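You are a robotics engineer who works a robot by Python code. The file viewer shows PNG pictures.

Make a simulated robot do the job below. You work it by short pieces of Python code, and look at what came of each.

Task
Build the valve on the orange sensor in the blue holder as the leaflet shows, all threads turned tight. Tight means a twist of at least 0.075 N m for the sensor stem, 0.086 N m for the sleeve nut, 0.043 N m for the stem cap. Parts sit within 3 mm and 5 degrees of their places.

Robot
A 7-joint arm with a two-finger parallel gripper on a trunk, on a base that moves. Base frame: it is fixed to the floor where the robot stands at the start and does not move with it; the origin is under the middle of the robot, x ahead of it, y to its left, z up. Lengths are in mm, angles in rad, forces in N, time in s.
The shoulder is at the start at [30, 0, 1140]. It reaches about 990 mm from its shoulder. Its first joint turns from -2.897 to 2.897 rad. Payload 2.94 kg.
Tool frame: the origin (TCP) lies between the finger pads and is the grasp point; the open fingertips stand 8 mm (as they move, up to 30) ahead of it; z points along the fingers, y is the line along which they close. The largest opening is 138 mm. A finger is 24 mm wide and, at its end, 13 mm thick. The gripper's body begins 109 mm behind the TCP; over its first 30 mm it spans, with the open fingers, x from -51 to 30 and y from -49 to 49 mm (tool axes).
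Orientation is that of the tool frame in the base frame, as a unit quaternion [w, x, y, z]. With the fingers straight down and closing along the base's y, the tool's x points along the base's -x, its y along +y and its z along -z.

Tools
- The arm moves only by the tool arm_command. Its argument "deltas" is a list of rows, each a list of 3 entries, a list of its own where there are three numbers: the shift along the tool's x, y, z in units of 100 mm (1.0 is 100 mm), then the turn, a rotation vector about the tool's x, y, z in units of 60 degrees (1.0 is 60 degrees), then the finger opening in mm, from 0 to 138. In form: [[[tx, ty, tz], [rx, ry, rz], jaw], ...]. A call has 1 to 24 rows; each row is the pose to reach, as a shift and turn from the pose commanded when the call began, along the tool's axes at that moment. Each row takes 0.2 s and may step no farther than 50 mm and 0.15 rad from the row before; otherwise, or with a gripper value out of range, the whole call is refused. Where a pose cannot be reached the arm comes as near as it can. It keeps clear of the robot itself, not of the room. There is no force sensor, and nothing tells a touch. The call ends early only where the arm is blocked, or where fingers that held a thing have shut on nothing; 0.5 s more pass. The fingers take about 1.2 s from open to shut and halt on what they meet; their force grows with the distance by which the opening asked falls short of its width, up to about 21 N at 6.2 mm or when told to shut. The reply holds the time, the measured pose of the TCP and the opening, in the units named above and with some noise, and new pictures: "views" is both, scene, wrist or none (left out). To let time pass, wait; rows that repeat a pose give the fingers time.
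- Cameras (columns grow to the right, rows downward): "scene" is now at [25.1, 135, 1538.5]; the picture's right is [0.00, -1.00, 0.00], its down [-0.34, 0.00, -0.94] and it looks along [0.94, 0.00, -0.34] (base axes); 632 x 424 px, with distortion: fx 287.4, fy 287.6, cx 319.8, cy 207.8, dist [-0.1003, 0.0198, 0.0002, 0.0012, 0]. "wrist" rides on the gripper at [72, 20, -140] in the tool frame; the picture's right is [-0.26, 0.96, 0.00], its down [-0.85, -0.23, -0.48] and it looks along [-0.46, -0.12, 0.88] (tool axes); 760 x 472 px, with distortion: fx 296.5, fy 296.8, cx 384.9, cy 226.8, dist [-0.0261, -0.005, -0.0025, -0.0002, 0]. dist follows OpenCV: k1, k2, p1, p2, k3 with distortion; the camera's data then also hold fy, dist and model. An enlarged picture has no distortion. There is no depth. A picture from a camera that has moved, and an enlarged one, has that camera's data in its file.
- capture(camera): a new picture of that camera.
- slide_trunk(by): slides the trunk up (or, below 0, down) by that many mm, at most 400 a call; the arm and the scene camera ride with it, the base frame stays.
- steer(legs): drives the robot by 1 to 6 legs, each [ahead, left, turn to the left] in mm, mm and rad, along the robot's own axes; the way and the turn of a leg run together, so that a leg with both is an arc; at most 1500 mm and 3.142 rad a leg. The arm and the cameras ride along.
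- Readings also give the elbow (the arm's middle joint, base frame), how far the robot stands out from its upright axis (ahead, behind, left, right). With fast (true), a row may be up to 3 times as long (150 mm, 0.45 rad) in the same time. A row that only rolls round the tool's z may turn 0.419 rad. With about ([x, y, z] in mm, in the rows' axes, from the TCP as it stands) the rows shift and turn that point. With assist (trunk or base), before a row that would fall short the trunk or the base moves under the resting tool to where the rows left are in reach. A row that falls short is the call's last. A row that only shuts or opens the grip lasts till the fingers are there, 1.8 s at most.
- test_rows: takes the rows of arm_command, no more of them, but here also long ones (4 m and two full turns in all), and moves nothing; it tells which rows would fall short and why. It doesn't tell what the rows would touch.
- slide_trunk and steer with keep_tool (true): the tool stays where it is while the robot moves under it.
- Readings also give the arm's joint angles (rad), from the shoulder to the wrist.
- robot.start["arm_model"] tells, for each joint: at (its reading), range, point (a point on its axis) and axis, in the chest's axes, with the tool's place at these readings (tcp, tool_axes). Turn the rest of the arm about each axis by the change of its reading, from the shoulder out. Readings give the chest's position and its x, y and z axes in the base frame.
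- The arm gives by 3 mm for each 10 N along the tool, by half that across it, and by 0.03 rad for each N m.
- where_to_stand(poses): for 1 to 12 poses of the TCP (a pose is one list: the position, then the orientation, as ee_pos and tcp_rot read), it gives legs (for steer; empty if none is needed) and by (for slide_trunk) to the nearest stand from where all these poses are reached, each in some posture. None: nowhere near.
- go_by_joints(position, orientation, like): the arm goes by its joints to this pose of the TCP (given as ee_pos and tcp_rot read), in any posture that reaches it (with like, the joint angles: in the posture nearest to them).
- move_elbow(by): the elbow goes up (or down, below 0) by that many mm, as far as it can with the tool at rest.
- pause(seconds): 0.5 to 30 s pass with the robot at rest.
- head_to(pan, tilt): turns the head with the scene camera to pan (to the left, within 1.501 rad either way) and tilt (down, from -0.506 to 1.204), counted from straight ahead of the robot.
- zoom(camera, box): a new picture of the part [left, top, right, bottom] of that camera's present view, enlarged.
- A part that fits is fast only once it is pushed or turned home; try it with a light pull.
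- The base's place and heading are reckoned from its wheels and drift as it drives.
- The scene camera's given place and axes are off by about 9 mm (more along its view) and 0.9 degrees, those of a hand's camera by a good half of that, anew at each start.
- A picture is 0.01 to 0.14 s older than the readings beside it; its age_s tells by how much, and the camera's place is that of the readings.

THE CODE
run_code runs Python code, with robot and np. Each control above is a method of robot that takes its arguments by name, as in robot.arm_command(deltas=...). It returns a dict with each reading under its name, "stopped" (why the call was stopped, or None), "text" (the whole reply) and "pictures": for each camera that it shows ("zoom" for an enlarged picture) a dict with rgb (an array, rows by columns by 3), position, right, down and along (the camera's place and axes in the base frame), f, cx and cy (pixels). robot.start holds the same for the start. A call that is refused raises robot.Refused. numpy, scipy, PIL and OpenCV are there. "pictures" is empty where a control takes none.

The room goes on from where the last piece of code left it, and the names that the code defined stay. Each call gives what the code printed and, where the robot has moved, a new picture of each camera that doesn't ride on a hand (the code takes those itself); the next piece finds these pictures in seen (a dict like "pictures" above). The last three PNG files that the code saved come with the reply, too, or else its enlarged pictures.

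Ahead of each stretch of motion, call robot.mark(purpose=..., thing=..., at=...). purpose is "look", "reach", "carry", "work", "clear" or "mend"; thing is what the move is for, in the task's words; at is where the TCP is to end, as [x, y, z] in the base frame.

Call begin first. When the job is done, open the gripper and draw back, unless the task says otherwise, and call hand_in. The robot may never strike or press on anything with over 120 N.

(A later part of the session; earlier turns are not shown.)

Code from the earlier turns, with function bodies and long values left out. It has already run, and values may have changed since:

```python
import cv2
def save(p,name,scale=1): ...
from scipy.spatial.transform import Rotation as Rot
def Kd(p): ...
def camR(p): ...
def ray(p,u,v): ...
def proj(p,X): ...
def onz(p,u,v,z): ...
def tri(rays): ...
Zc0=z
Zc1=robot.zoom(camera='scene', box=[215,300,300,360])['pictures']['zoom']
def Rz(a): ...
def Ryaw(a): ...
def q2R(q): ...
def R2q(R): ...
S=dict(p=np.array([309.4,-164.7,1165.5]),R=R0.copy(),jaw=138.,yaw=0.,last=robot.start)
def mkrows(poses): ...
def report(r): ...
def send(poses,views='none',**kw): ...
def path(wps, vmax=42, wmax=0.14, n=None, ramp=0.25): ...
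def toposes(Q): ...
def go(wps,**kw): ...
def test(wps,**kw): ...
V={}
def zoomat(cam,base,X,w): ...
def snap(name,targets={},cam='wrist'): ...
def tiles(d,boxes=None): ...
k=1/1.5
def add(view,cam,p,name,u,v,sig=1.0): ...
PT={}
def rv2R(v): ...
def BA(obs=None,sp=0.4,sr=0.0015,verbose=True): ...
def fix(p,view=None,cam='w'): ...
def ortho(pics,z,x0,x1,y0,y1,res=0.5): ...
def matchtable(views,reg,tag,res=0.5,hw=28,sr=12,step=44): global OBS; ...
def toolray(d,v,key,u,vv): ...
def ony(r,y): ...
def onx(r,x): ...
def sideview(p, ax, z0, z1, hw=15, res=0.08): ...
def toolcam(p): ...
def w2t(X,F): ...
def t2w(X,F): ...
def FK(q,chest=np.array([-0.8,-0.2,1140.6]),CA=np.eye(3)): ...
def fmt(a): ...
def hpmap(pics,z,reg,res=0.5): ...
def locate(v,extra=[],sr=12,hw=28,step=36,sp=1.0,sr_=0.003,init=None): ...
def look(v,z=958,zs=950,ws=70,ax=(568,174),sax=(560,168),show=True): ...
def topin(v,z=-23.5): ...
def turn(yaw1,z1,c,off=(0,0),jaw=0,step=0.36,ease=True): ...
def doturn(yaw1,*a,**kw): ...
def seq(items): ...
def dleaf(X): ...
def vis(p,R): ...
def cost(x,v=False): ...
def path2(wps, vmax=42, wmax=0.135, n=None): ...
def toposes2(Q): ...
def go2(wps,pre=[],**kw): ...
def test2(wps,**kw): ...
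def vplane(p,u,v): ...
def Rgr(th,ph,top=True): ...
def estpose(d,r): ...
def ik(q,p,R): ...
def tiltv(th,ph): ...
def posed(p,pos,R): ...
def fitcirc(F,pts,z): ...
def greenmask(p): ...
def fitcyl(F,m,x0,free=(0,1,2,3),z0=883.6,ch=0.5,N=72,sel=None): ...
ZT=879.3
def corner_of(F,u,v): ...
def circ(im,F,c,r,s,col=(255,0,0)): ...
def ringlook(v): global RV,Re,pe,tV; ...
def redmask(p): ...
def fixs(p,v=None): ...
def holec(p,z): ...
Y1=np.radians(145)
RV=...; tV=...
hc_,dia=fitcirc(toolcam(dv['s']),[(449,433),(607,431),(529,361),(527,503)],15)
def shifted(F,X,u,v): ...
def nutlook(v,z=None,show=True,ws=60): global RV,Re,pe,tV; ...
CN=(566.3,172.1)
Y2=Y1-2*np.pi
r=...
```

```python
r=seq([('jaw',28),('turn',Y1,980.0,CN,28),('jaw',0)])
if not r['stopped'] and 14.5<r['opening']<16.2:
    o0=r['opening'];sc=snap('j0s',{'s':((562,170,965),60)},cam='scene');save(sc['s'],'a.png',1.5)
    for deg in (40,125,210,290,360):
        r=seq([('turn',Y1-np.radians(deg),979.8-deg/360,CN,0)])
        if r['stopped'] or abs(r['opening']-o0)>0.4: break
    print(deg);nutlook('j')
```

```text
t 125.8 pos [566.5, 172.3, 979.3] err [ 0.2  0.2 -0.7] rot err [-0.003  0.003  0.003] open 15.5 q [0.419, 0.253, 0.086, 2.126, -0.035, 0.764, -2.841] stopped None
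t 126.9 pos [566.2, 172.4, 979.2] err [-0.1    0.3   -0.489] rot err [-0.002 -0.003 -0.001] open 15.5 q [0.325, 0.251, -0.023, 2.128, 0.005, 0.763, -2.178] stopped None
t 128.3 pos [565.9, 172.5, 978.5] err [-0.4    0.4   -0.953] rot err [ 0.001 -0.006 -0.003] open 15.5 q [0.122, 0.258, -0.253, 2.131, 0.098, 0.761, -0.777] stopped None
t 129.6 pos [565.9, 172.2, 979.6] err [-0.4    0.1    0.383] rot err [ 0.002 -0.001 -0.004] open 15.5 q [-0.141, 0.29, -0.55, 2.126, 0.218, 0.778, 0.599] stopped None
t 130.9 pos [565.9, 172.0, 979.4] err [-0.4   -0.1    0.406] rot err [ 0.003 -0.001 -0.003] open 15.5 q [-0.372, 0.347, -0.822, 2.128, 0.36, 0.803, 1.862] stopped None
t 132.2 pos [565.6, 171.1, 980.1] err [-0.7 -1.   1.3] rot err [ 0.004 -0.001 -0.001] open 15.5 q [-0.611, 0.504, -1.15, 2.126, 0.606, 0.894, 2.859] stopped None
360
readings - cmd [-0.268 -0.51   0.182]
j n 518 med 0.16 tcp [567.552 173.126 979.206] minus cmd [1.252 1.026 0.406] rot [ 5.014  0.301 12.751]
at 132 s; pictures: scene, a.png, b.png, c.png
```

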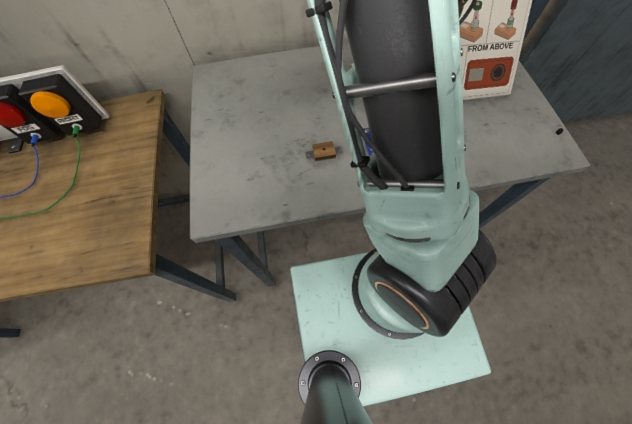

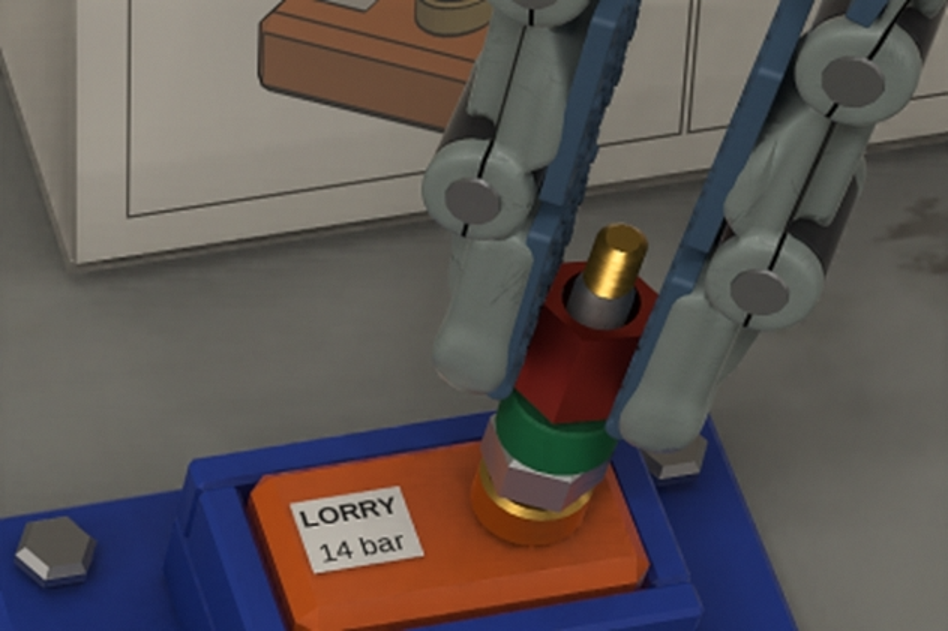

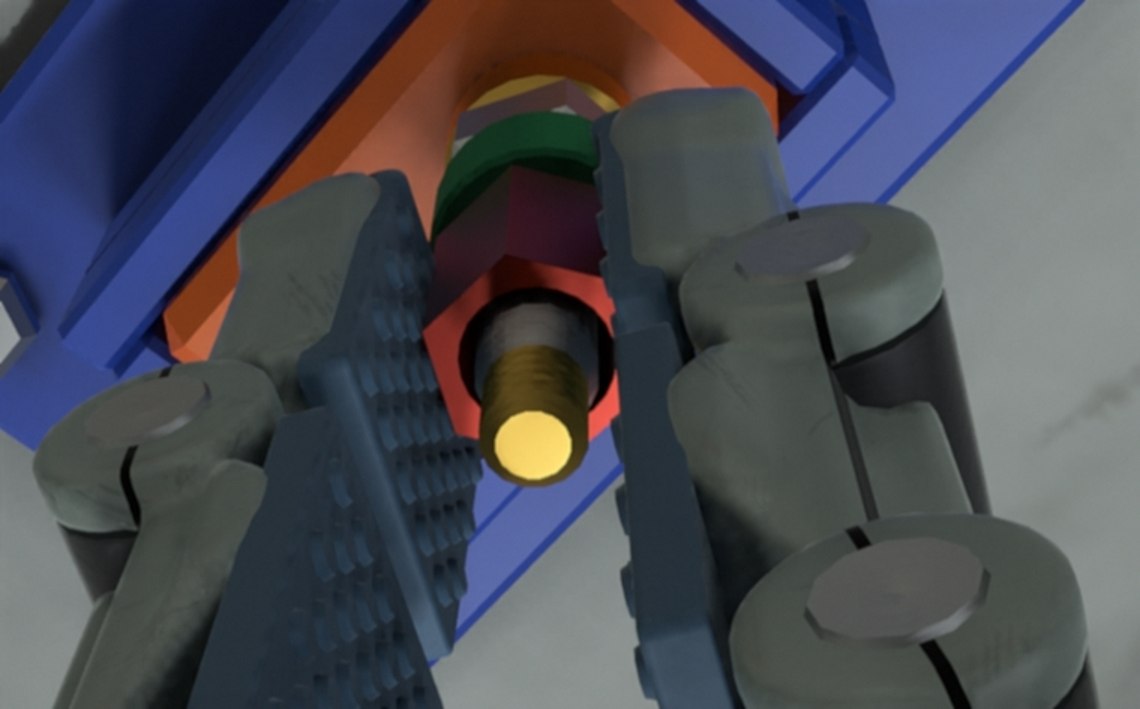

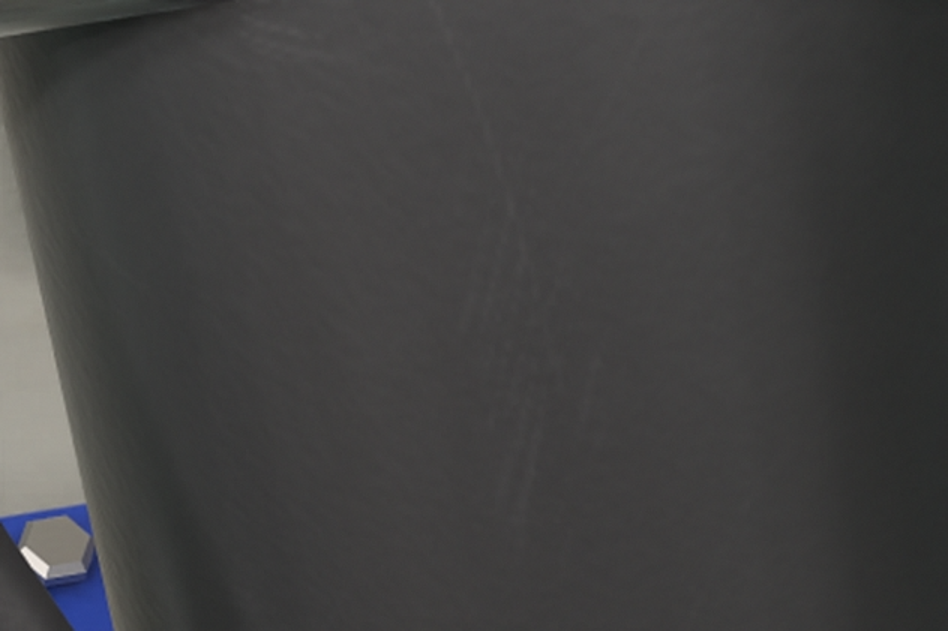

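```python
print([l for l in S['last']['text'].split('\n') if 'allow' in l])
t=robot.test_rows(deltas=mkrows(turn(Y2-np.radians(28),978.7,CN,step=0.2)))['text'];print(t)
if 'every row' in t:
    r=doturn(Y2-np.radians(28),978.7,CN,step=0.2)
    nutlook('k',show=False);save(V['k']['s'],'b.png',1.5);print(r['text'])
```

```text
["joints allow a turn about the tool's z of: [0.524, -6.283]"]
every row is in reach
t 133.5 pos [565.3, 170.9, 980.3] err [-1.  -1.2  1.6] rot err [ 0.004 -0.005  0.006] open 15.5 q [-0.761, 0.906, -1.513, 2.129, 1.009, 1.199, 3.0] stopped None
readings - cmd [-0.525 -0.902  1.093]
k n 344 med 0.15 tcp [566.897 173.215 979.474] minus cmd [0.597 1.115 0.774] rot [ 0.111 -5.065  5.016]
time_s: 133.5
ee_pos: [565.3, 170.9, 980.3]
tcp_rot: [-0.003, 0.854, -0.52, 0.001]
opening: 15.5
joint angles: [-0.761, 0.906, -1.513, 2.129, 1.009, 1.199, 3.0]
elbow: [427.8, 478.0, 1361.6]
joints allow a turn about the tool's z of: [0.175, -6.283]
trunk travel left (down, up): [-361.0, 92.0]
robot x, y, heading: [168.6, 301.3, 0.0]
stands out: [452.0, 283.0, 283.0, 283.0]
chest position: [168.0, 302.1, 1141.3]
chest axes: [[1.0, 0.0039, 0.0001], [-0.0039, 1.0, 0.0], [-0.0001, 0.0, 1.0]]
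head pan, tilt: [-0.199, 1.15]
at 133 s; pictures: scene, b.png
```

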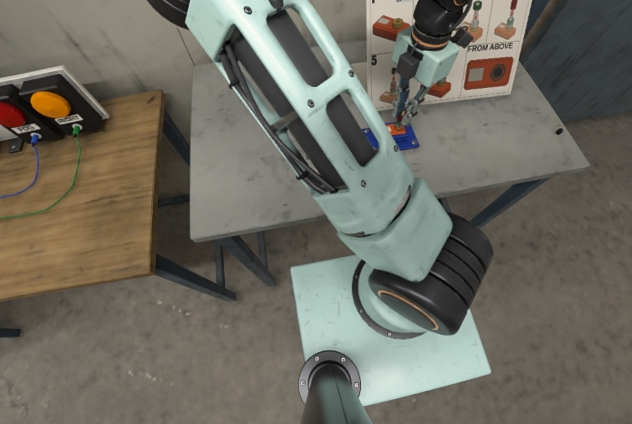

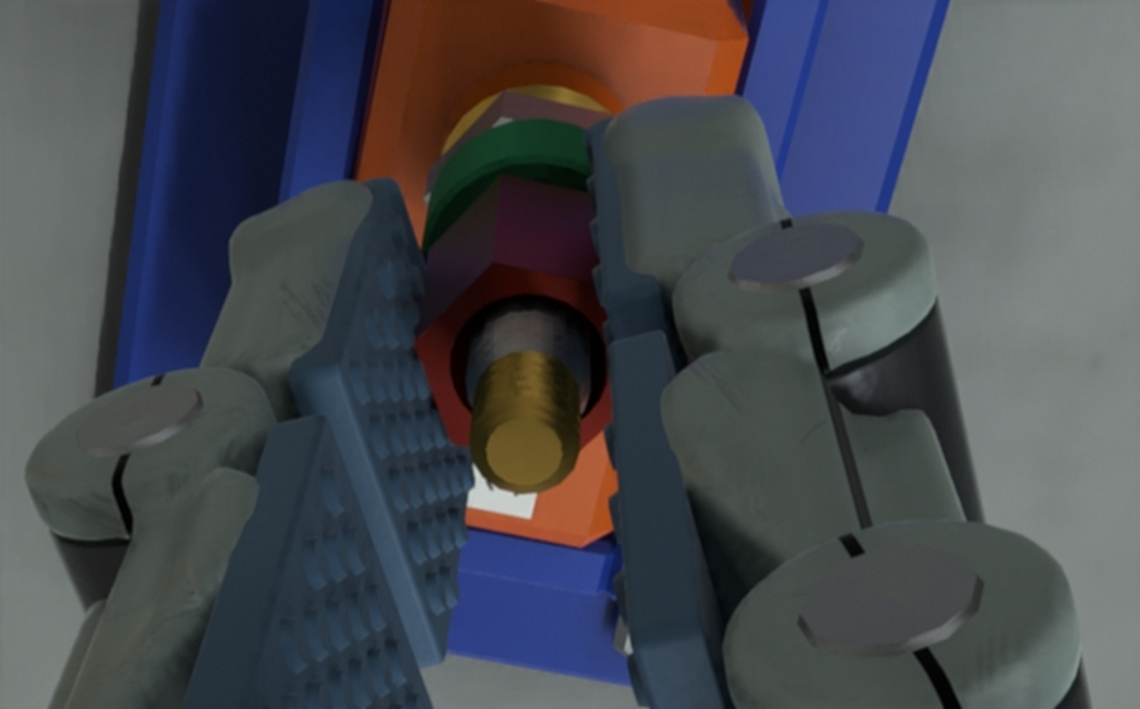

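```python
Y3=S['yaw']+2*np.pi
r=seq([('jaw',28),('turn',Y3,979.3,CN,28),('jaw',0)])
if not r['stopped'] and 14.5<r['opening']<16.2:
    o0=r['opening'];sc=snap('l0s',{'s':((562,170,965),60)},cam='scene');save(sc['s'],'a.png',1.5)
    for deg in (35,80,130,200,275):
        r=seq([('turn',Y3-np.radians(deg),979.1-deg/360,CN,0)])
        if r['stopped'] or abs(r['opening']-o0)>0.4: break
    print(deg)
nutlook('l')
```

```text
t 138.4 pos [565.3, 172.0, 979.0] err [-1.  -0.1 -0.3] rot err [-0.002  0.001  0.001] open 15.5 q [0.108, 0.26, -0.262, 2.129, 0.094, 0.763, -2.471] stopped None
t 139.4 pos [565.2, 172.0, 979.1] err [-1.1   -0.1    0.097] rot err [-0.001  0.002  0.002] open 17.4 q [0.028, 0.267, -0.353, 2.129, 0.129, 0.764, -1.892] stopped None
35
readings - cmd [-0.743 -0.115  0.096]
l n 319 med 0.18 tcp [566.536 174.08  979.305] minus cmd [0.236 1.98  0.302] rot [-4.991  0.193 11.538]
at 139 s; pictures: scene, a.png, b.png, c.png
```

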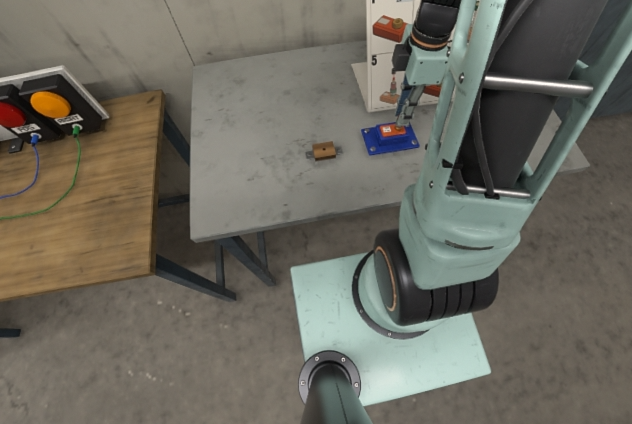

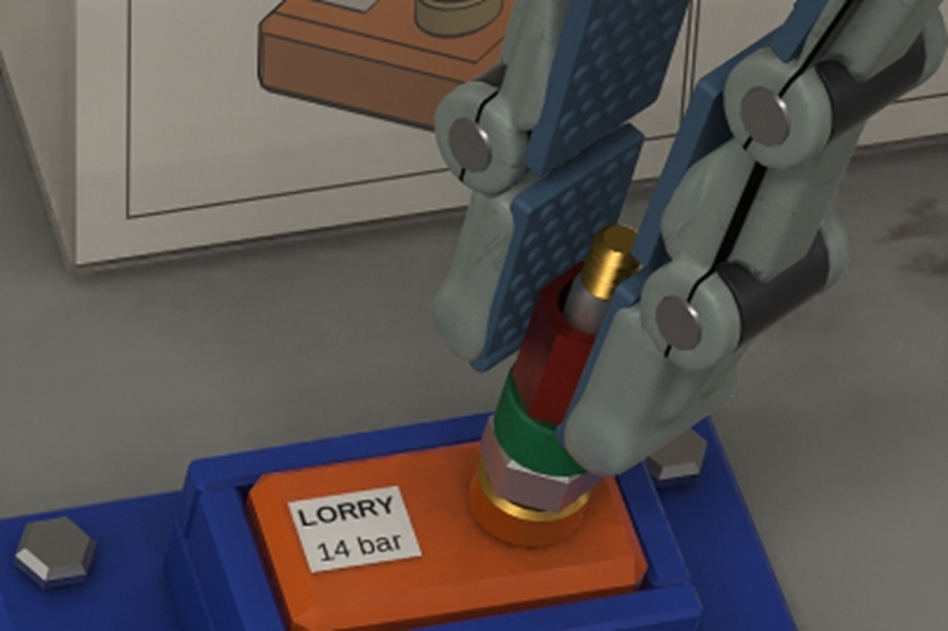

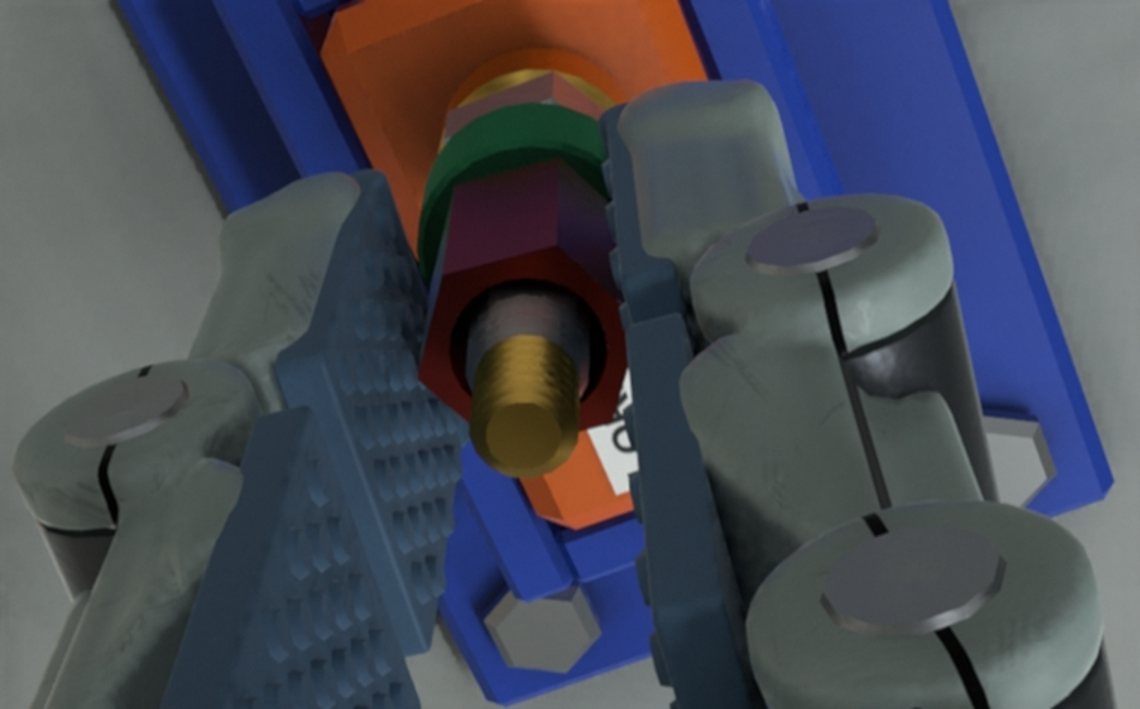

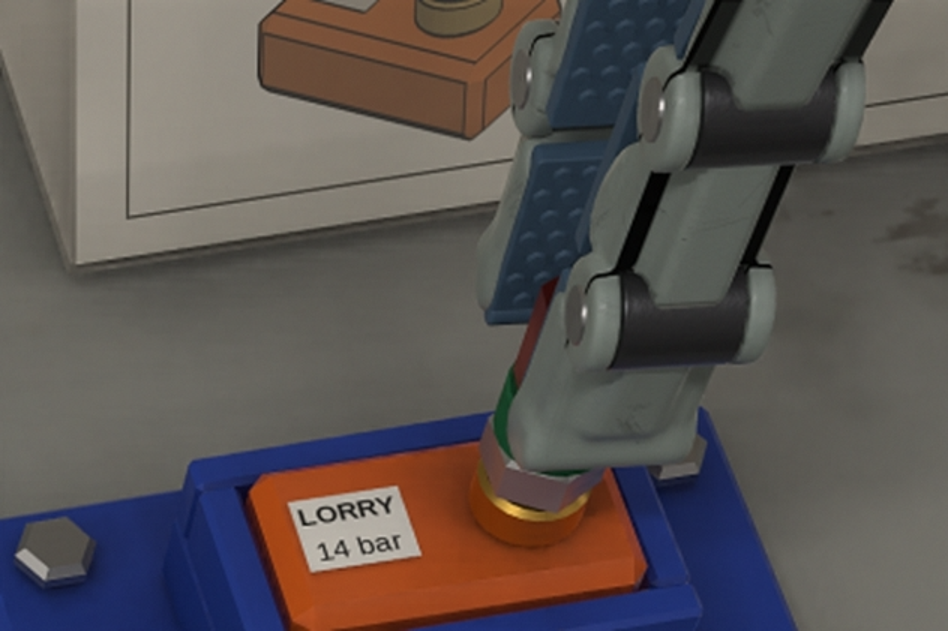

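```python
def darkmask(p,c,rad,fr=0.55):
    a=cv2.GaussianBlur(p['rgb'].astype(np.float32).mean(-1),(0,0),0.8);yy,xx=np.mgrid[:a.shape[0],:a.shape[1]];w=(xx-c[0])**2+(yy-c[1])**2<rad**2
    return ((a<fr*np.percentile(a[w],70))&w).astype(np.uint8)
xc=fitcyl(fix(Zc0,'W0'),darkmask(Zc0,(317,194),60),[515,-278,6,13],z0=ZT);print(xc)
Zc2=zoomat('scene',robot.capture(camera='scene')['pictures']['scene'],(510,-280,886),60)
YC=S['yaw'];cap0=xc[0][:2]+[-2,-2]
wps=[(*CN,1012,YC,28),(563,130,1030,YC,28),(cap0[0]+2,cap0[1]+25,965,YC,26),(*cap0,934,YC,26)]
if test2(wps+[(*cap0,910,YC,26)]):
    robot.mark(purpose='clear',thing='sleeve nut',at=[*CN,1012])
    send([(S['p'],S['R'],28)])
    robot.mark(purpose='reach',thing='stem cap',at=[float(cap0[0]),float(cap0[1]),911])
    r=go2(wps,vmax=38)
    d=snap('m',{'s':((*cap0,890),150)});tiles(d);save(np.clip(d['s']['rgb']*1.5,0,255).astype(np.uint8),'b.png',1.5)
    sc=snap('ms',{'s':((562,170,955),60),'c':((*(cap0-[5,5]),900),60)},cam='scene');save(sc['s'],'c.png',1.5);save(sc['c'],'a.png',1.5)
    pe,Re=estpose(d,r);print(pe-S['p'],Rot.from_matrix(Re@S['R'].T).as_rotvec())
```

```text
(array([ 507.886, -276.777,    6.596,   12.35 ]), np.float64(0.6236698155331066))
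leaflet clearance [87, 103, 107, 111, 115, 118, 121, 123, 125, 125, 124, 128, 132, 131]
every row is in reach
t 140.1 pos [565.2, 172.0, 979.1] err [-1.1   -0.1    0.097] rot err [-0.001  0.002 -0.001] open 27.6 q [0.028, 0.267, -0.353, 2.129, 0.131, 0.764, -1.892] stopped None
t 143.7 pos [503.3, -278.7, 934.1] err [-2.586  0.077  0.1  ] rot err [0.    0.    0.002] open 27.6 q [0.908, 1.025, -0.408, 0.972, 0.372, 1.208, -2.695] stopped None
[-2.517 -0.223  0.016] [-0.    -0.     0.002]
at 144 s; pictures: scene, b.png, c.png, a.png
```

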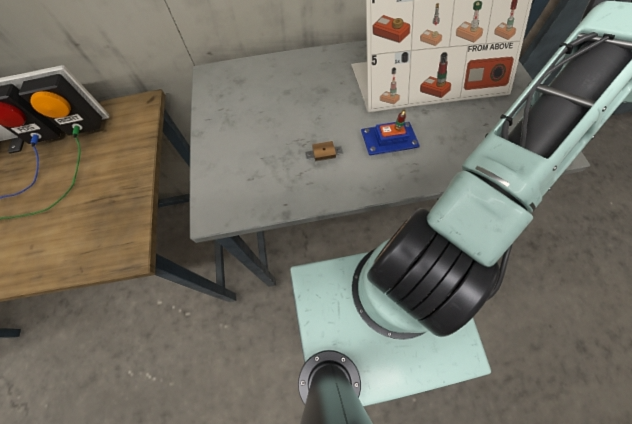

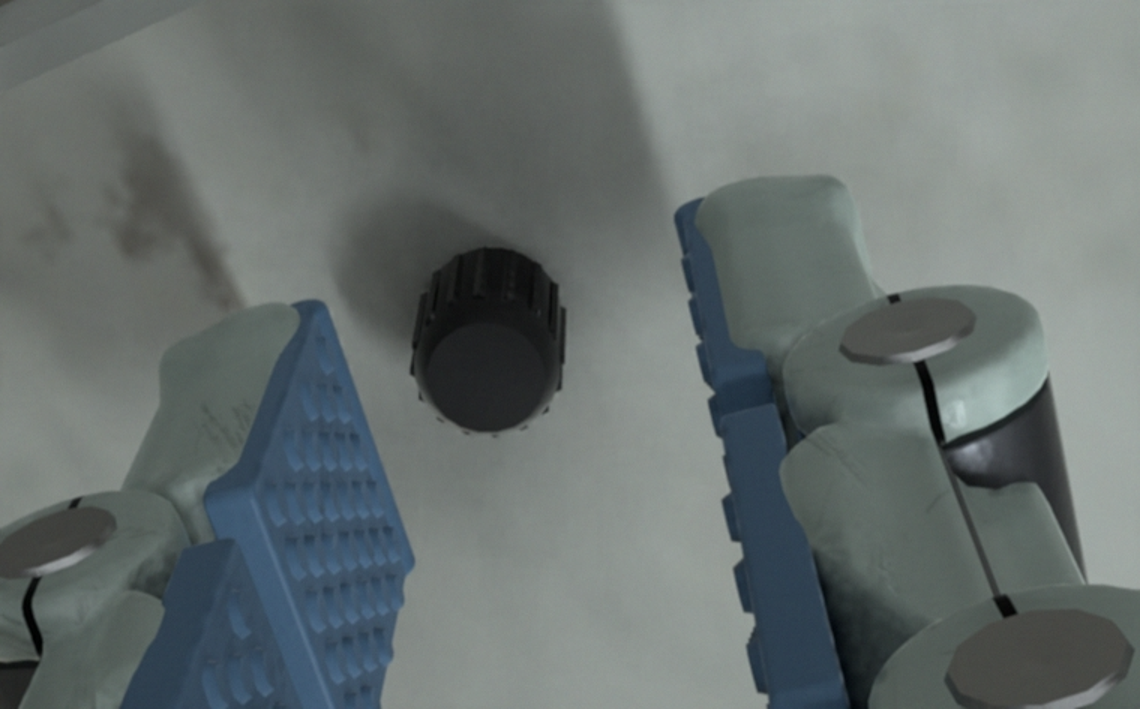

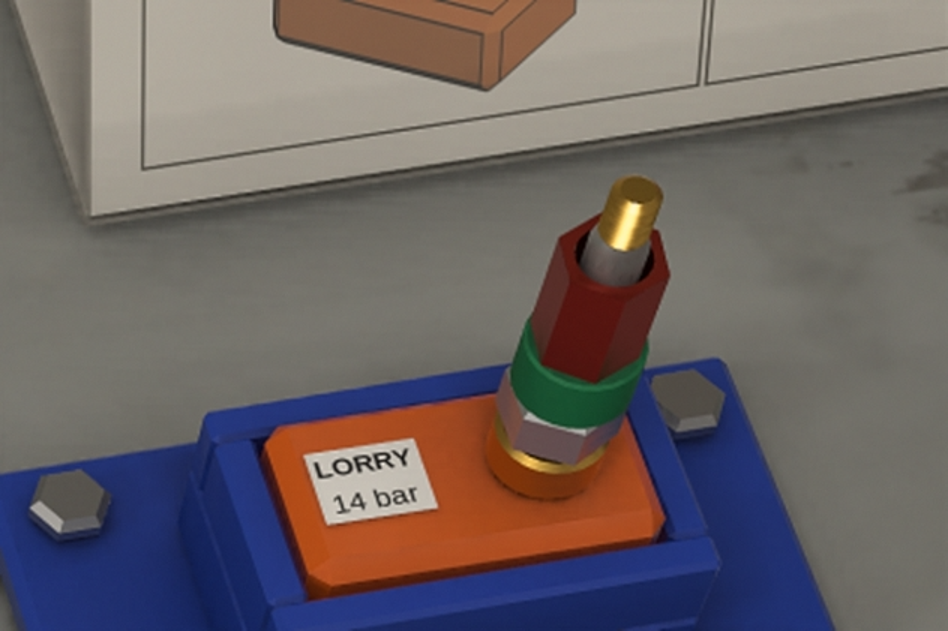

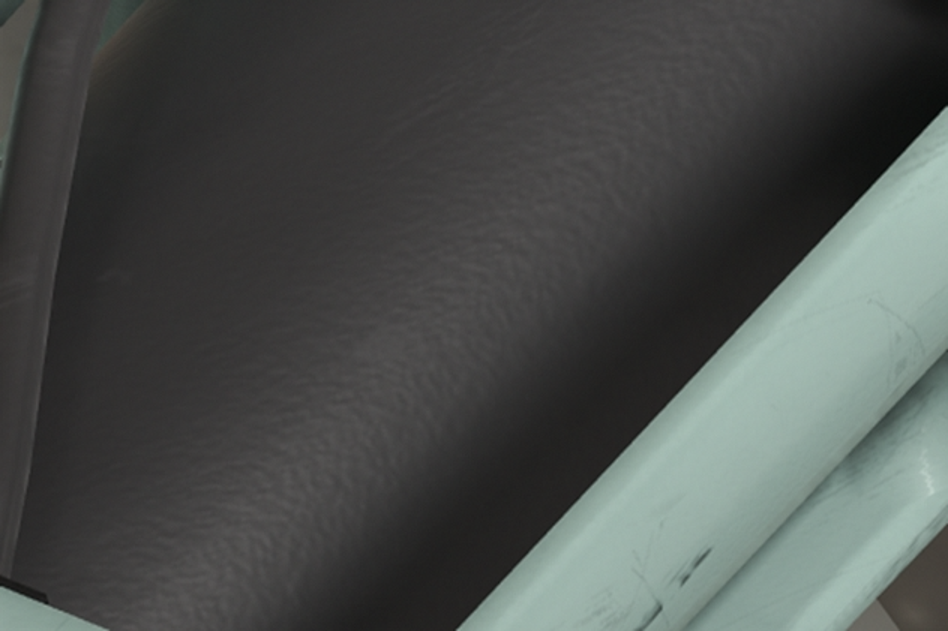

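```python
d=V['m'];Fm=posed(d['s'],pe,Re)
print(fitcyl(Fm,darkmask(d['s'],(490*k,340*k),75,0.42),[*cap0,6.4,13],z0=ZT))
for h in (13,14,15,16,17): print(h,fitcirc(Fm,[(428,377),(547,376),(488,322),(487,432)],ZT+h))
print('bottom',fitcirc(Fm,[(432,278),(458,255),(492,247),(525,257),(557,287)],ZT))
save(np.clip(cv2.resize(d['s']['rgb'][140:310,250:400],None,fx=5,fy=5,interpolation=cv2.INTER_CUBIC)*3.0,0,255).astype(np.uint8),'a.png')
Fz=fixs(Zc1,'P3');xx=fitcyl(Fz,darkmask(Zc1,(297,214),40),[*cap0,6.4,13],z0=ZT);print(xx)
save(np.clip(sideview(Fz,xx[0][:2],868,906,res=0.06)*2.0,0,255).astype(np.uint8),'b.png')
```

```text
(array([ 509.954, -277.28 ,    6.196,    2.564]), np.float64(6.3453661184201895))
13 (array([ 509.843, -276.277]), np.float64(10.127747374463752))
14 (array([ 509.627, -276.653]), np.float64(10.07031634616353))
15 (array([ 509.412, -277.029]), np.float64(10.012885317805953))
16 (array([ 509.196, -277.405]), np.float64(9.95545428958882))
17 (array([ 508.98 , -277.781]), np.float64(9.898023261244061))
bottom (array([ 509.731, -276.758]), np.float64(12.808846912600801))
(array([ 508.491, -276.544,    6.677,   13.242]), np.float64(0.6190429903083995))
at 144 s; pictures: a.png, b.png
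```

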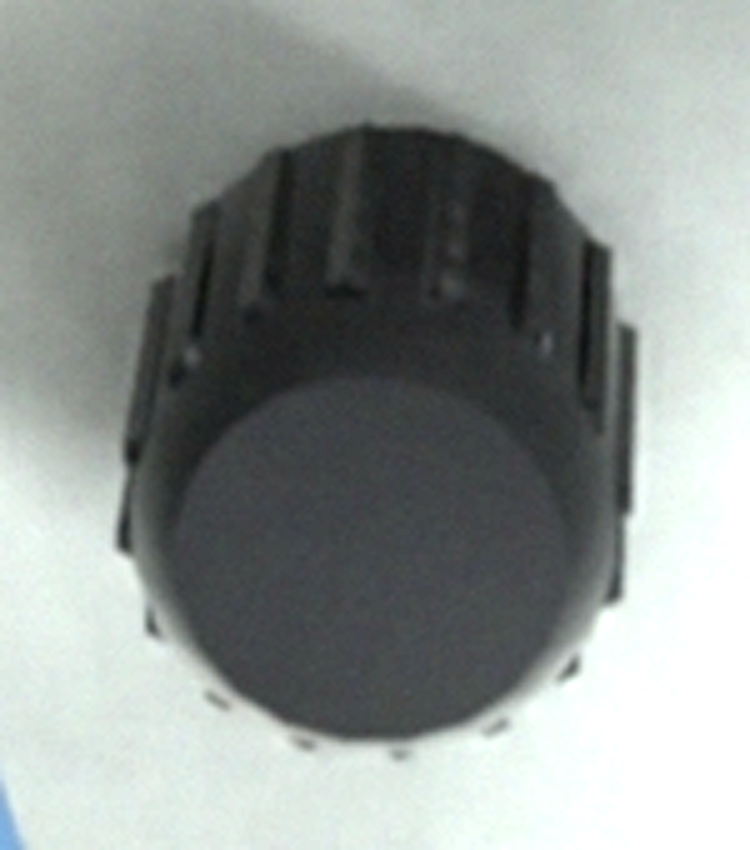

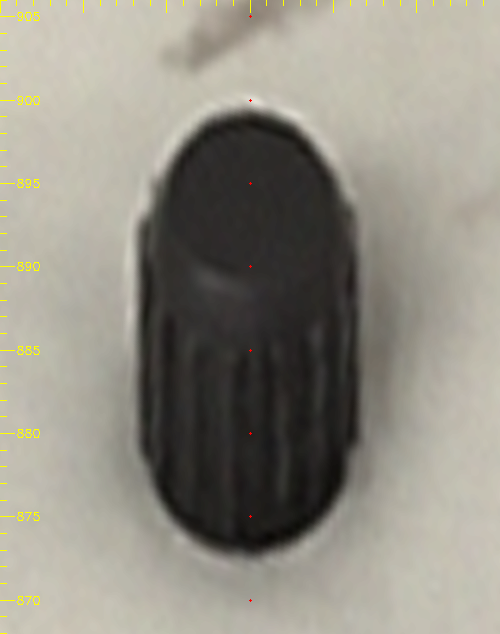

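```python
RC=Ryaw(YC);cc=np.array([509.5,-276.85,ZT+14.5])
pg=np.array([cc[0],cc[1],910.6])-RC@[-0.7,-0.3,0]-[-1.6,-0.2,0]
r=go2([(*(pg+[0,0,14]),YC,26),(*pg,YC,26)],vmax=10)
d=snap('n',{'s':((*cc[:2],890),150)});save(np.clip(d['s']['rgb']*1.7,0,255).astype(np.uint8),'b.png',1.5)
pe,Re=estpose(d,r);print(pe-S['p'],Rot.from_matrix(Re@S['R'].T).as_rotvec(),Re.T@(cc-pe))
print('ideal px',proj(toolcam(d['s']),[-0.7,-0.3,(Re.T@(cc-pe))[2]])*1.5)
```

```text
t 144.8 pos [508.8, -277.0, 910.3] err [-1.905  0.301 -0.3  ] rot err [-0.001  0.002  0.002] open 27.6 q [0.902, 1.054, -0.396, 0.983, 0.374, 1.166, -2.688] stopped None
[-1.952  0.233  0.177] [-0.002  0.001  0.003] [-0.345 -0.716 16.976]
ideal px [[529.544 350.617]]
at 145 s; pictures: scene, b.png
```

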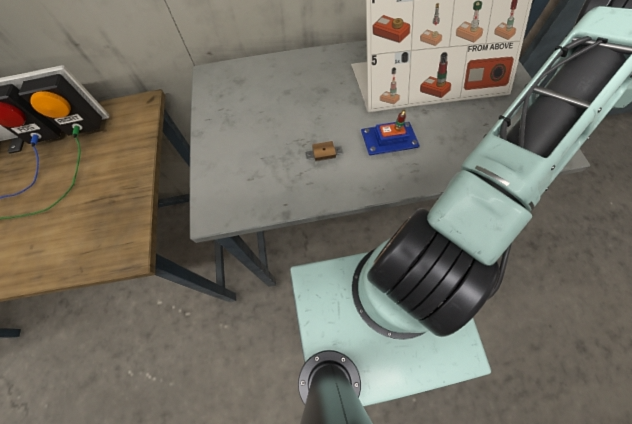

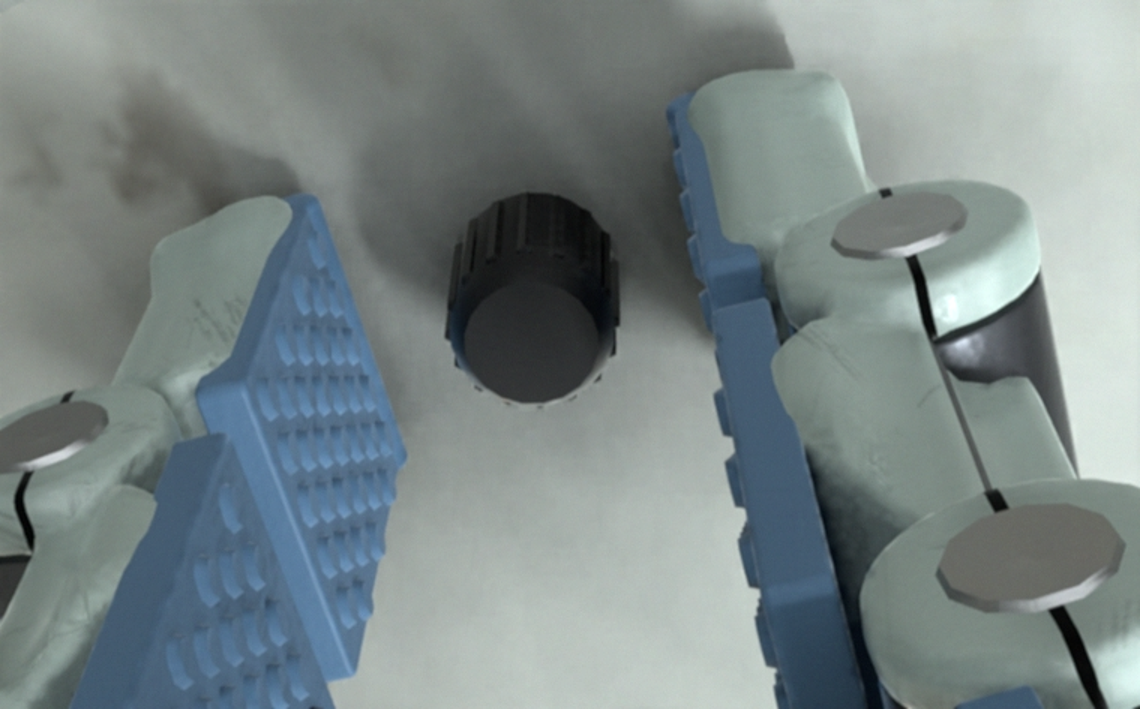

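```python
r=send([(S['p'],RC,0)])
d=snap('o',{'s':((*cc[:2],890),150)});save(np.clip(d['s']['rgb']*1.7,0,255).astype(np.uint8),'a.png',1.5)
wps=[(*(S['p']+[0,0,25]),YC,0),(530,-170,1000,YC+0.25,0),(564,130,1030,Y1-0.08,0),(566.5,171.6,1015,Y1,0)]
if 10<r['opening']<14 and test2(wps):
    robot.mark(purpose='carry',thing='stem cap',at=[566.3,172,1004])
    r=go2(wps,vmax=36)
    nutlook('p',z=988);print(r['text'])
```

```text
t 145.6 pos [508.9, -277.0, 910.3] err [-1.805  0.301 -0.3  ] rot err [-0.001  0.002  0.002] open 12.7 q [0.902, 1.054, -0.396, 0.983, 0.374, 1.164, -2.688] stopped None
leaflet clearance [127, 124, 119, 119, 118, 117, 115, 114, 113, 112, 111, 110, 106, 101]
every row is in reach
t 149.3 pos [564.2, 170.0, 1015.9] err [-2.3 -1.6  0.9] rot err [ 0.     0.    -0.005] open 12.7 q [0.218, 0.19, -0.147, 2.089, 0.035, 0.862, -2.908] stopped None
readings - cmd [-1.103 -2.685  0.274]
p n 553 med 0.15 tcp [ 566.246  170.675 1015.249] minus cmd [-0.254 -0.925  0.249] rot [-3.913 -1.904 -5.041]
time_s: 149.3
ee_pos: [564.2, 170.0, 1015.9]
tcp_rot: [0.0, 0.953, -0.303, 0.0]
opening: 12.7
joint angles: [0.218, 0.19, -0.147, 2.089, 0.035, 0.862, -2.908]
elbow: [295.8, 277.2, 1489.0]
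joints allow a turn about the tool's z of: [6.283, -0.175]
trunk travel left (down, up): [-361.0, 92.0]
robot x, y, heading: [168.6, 301.3, 0.0]
stands out: [464.0, 283.0, 283.0, 283.0]
chest position: [168.1, 302.2, 1141.3]
chest axes: [[1.0, 0.0039, 0.0001], [-0.0039, 1.0, 0.0], [-0.0001, 0.0, 1.0]]
head pan, tilt: [-0.199, 1.15]
at 149 s; pictures: scene, a.png, b.png, c.png
```

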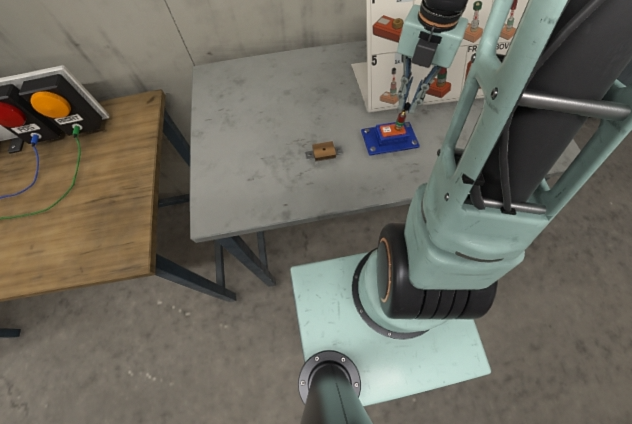

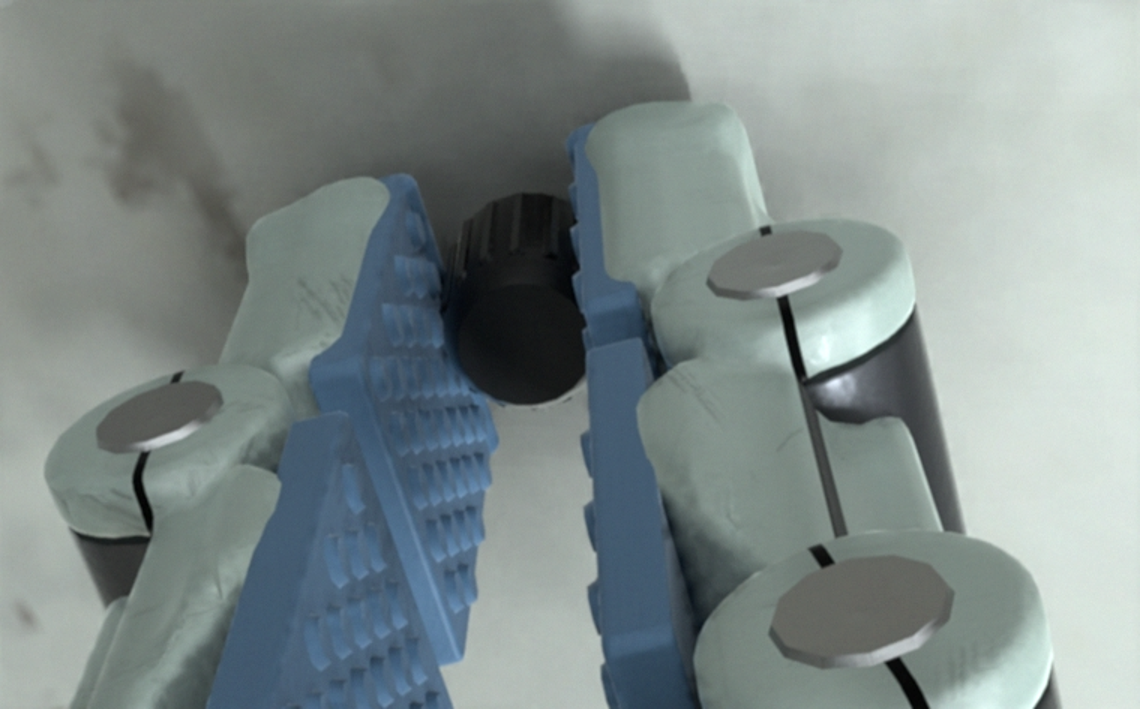

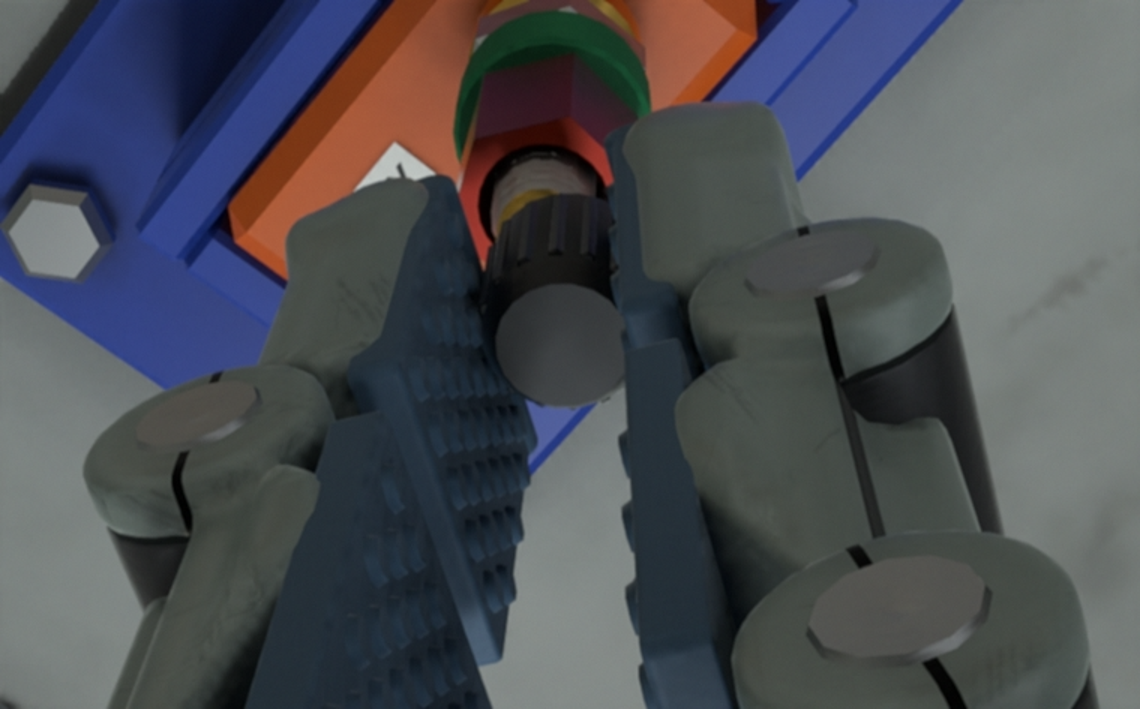

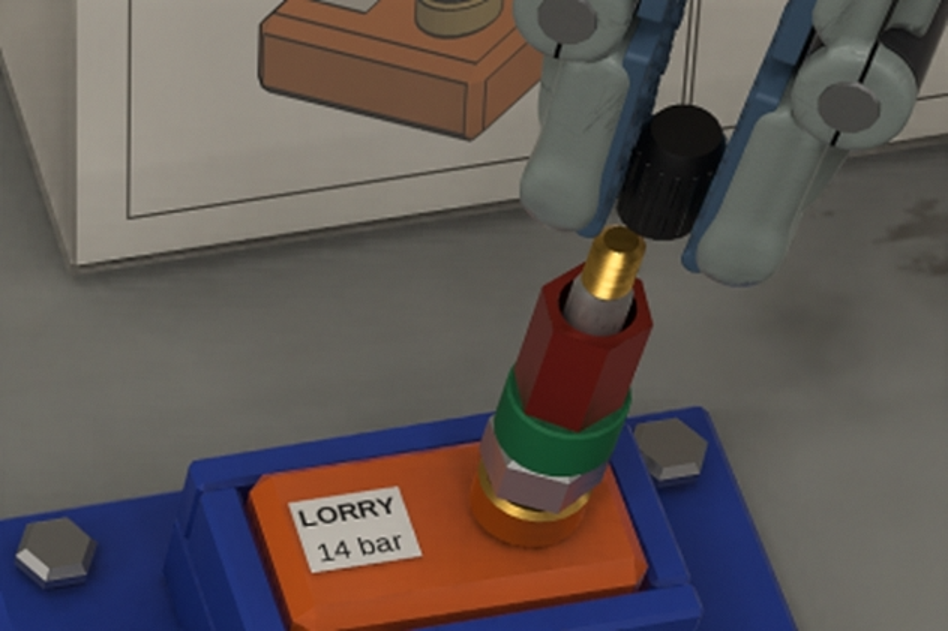

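```python
Fp=fix(V['p']['s'],'p');Fs3=shifted(fixs(V['ps']['s']),PT['bBL'],54,546)
stt=onz(Fs3,622*k,239*k,977.8);print('stem top',stt,'bBR',proj(Fs3,PT['bBR'])*1.5)
print('nut hole',fitcirc(Fp,[(479,205),(497,162),(545,145),(590,165),(607,195)],964))
X=tri([ray(Fp,561.5*k,345*k),ray(Fs3,686*k,131*k)]);print('cap top',X,w2t(X[0],Fp))
print(fitcirc(toolcam(V['p']['s']),[(496,345),(562,284),(561,406),(612,306)],16.7))
im=cv2.resize(V['ps']['s']['rgb'][55:215,370:510],None,fx=6,fy=6,interpolation=cv2.INTER_CUBIC);save(np.clip(im*2.2,0,255).astype(np.uint8),'a.png')
```

```text
stem top [567.286 173.548 977.8  ] bBR [[668.284 449.071]]
nut hole (array([566.84 , 174.574]), np.float64(11.393305136523823))
cap top (array([566.587, 170.515, 999.271]), [np.float64(0.35935976961415544), np.float64(0.3593597696140398)]) [[ 0.31  -0.099 15.979]]
(array([-0.106, -0.533]), np.float64(9.91962406276264))
at 149 s; pictures: a.png
```

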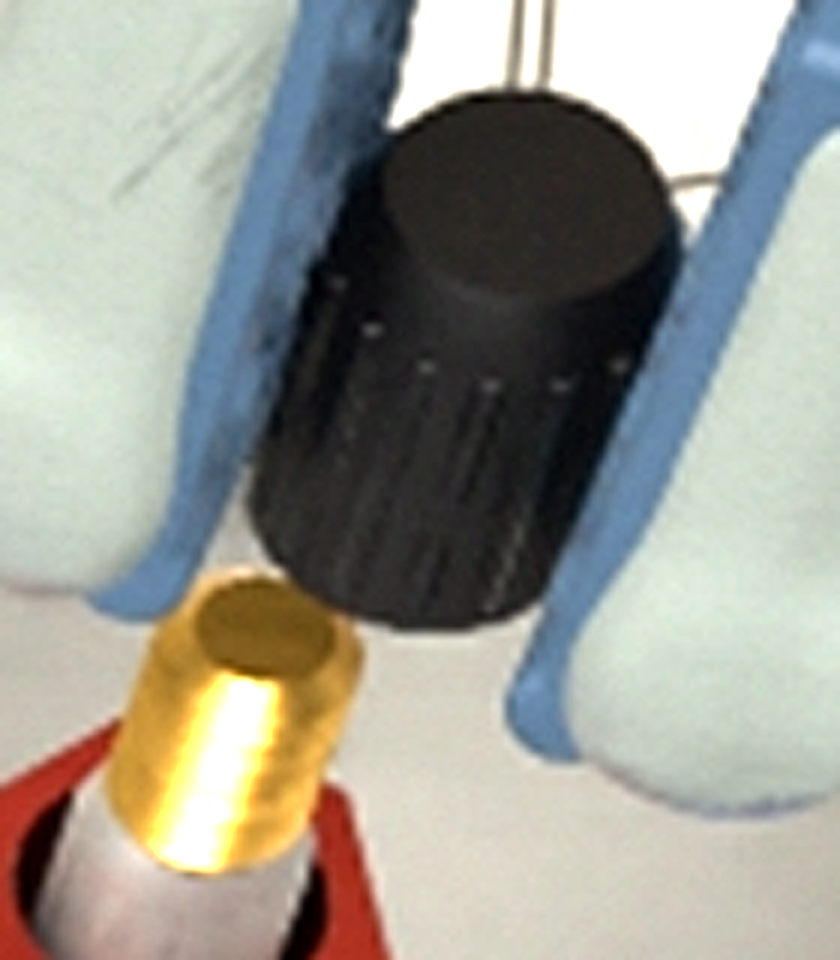

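```python
capT=np.array([0.05,-0.35,31.2])
r=go2([(*(S['p']+[0.5,2.9,-4.0]),Y1,0)],n=3)
nutlook('q',z=985);print('cap bottom',tV+RV@capT)
```

```text
t 150.1 pos [566.4, 172.6, 1010.3] err [-0.6 -1.9 -0.7] rot err [-0.003 -0.001 -0.005] open 12.7 q [0.213, 0.197, -0.141, 2.096, 0.037, 0.85, -2.899] stopped None
readings - cmd [-0.477 -1.684 -0.485]
q n 544 med 0.16 tcp [ 567.64   174.178 1011.337] minus cmd [ 0.64  -0.322  0.337] rot [-1.272 -2.002 -5.811]
cap bottom [567.945 174.394 980.137]
at 150 s; pictures: scene, b.png, c.png
```

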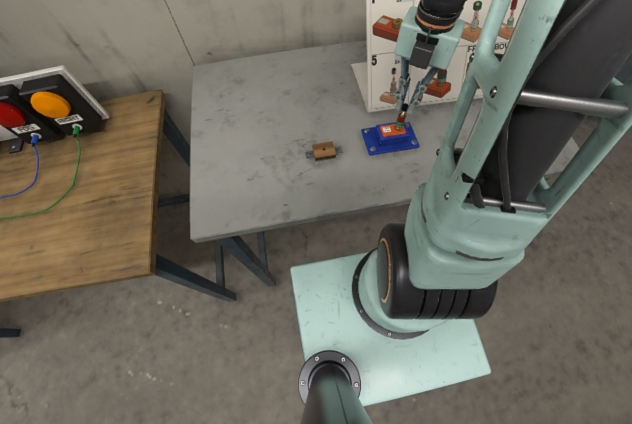

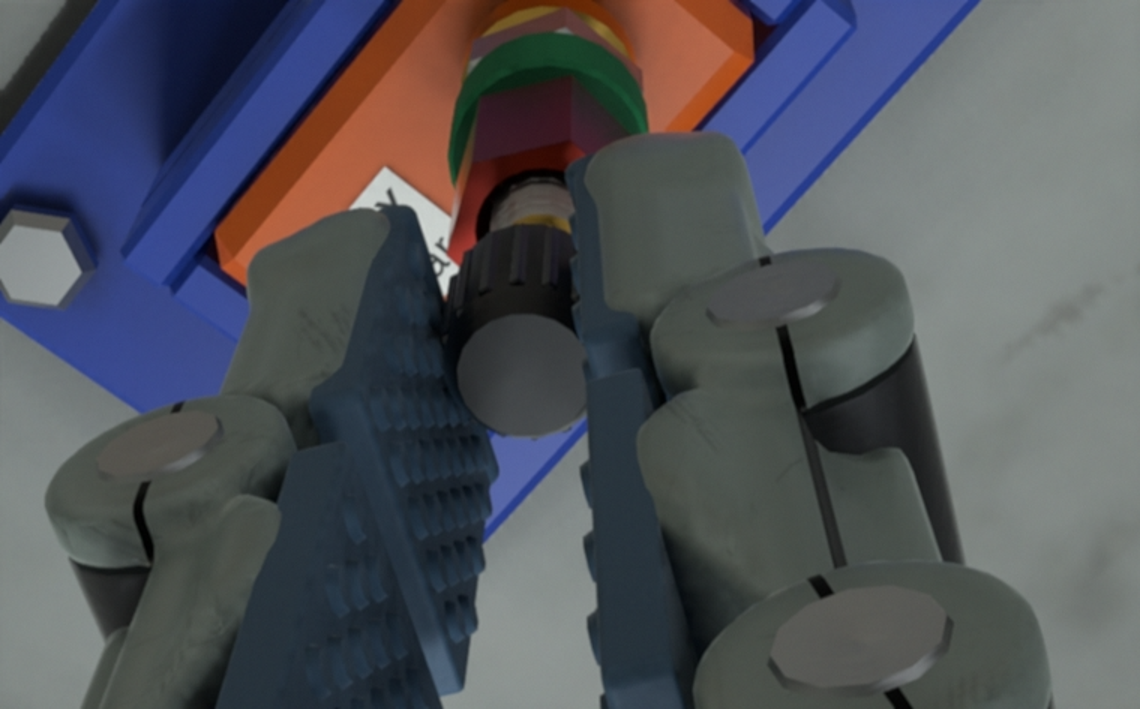

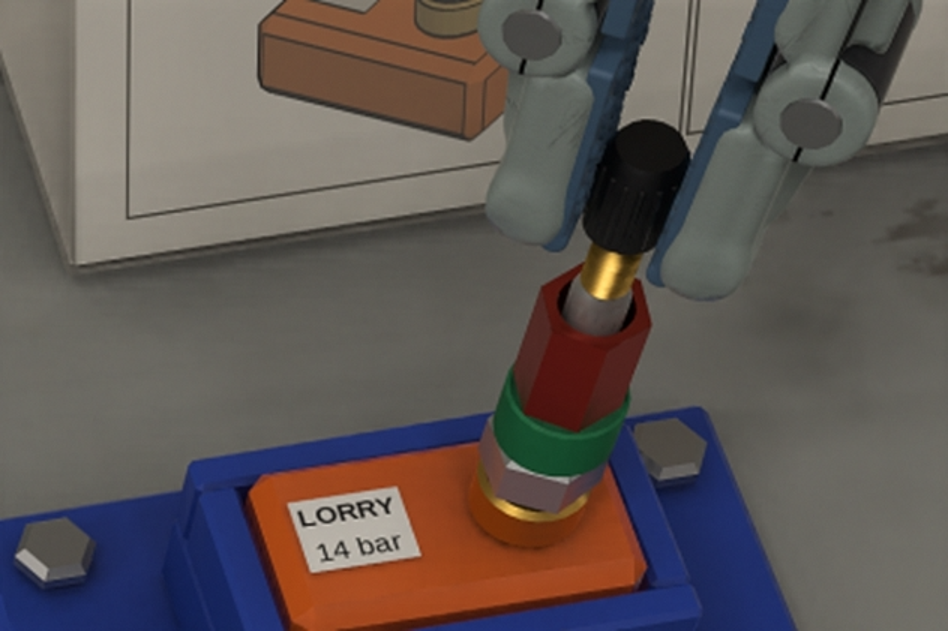

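```python
p=S['p']+[-0.7,-0.7,0]
r=go2([(p[0],p[1],1009.3,Y1,0),(p[0],p[1]-0.3,1003.5,Y1,0)],n=5)
nutlook('r',z=982);print('cap bottom',tV+RV@capT)
```

```text
t 151.4 pos [565.2, 173.6, 1002.5] err [-1.1  0.1 -1. ] rot err [ 0.     0.    -0.005] open 12.7 q [0.215, 0.209, -0.141, 2.107, 0.04, 0.829, -2.902] stopped None
readings - cmd [-1.438 -0.412 -0.562]
r n 544 med 0.14 tcp [ 567.036  174.728 1003.451] minus cmd [ 0.736  1.228 -0.049] rot [-1.332 -2.035 -6.163]
cap bottom [567.343 174.943 972.251]
at 151 s; pictures: scene, b.png, c.png
```

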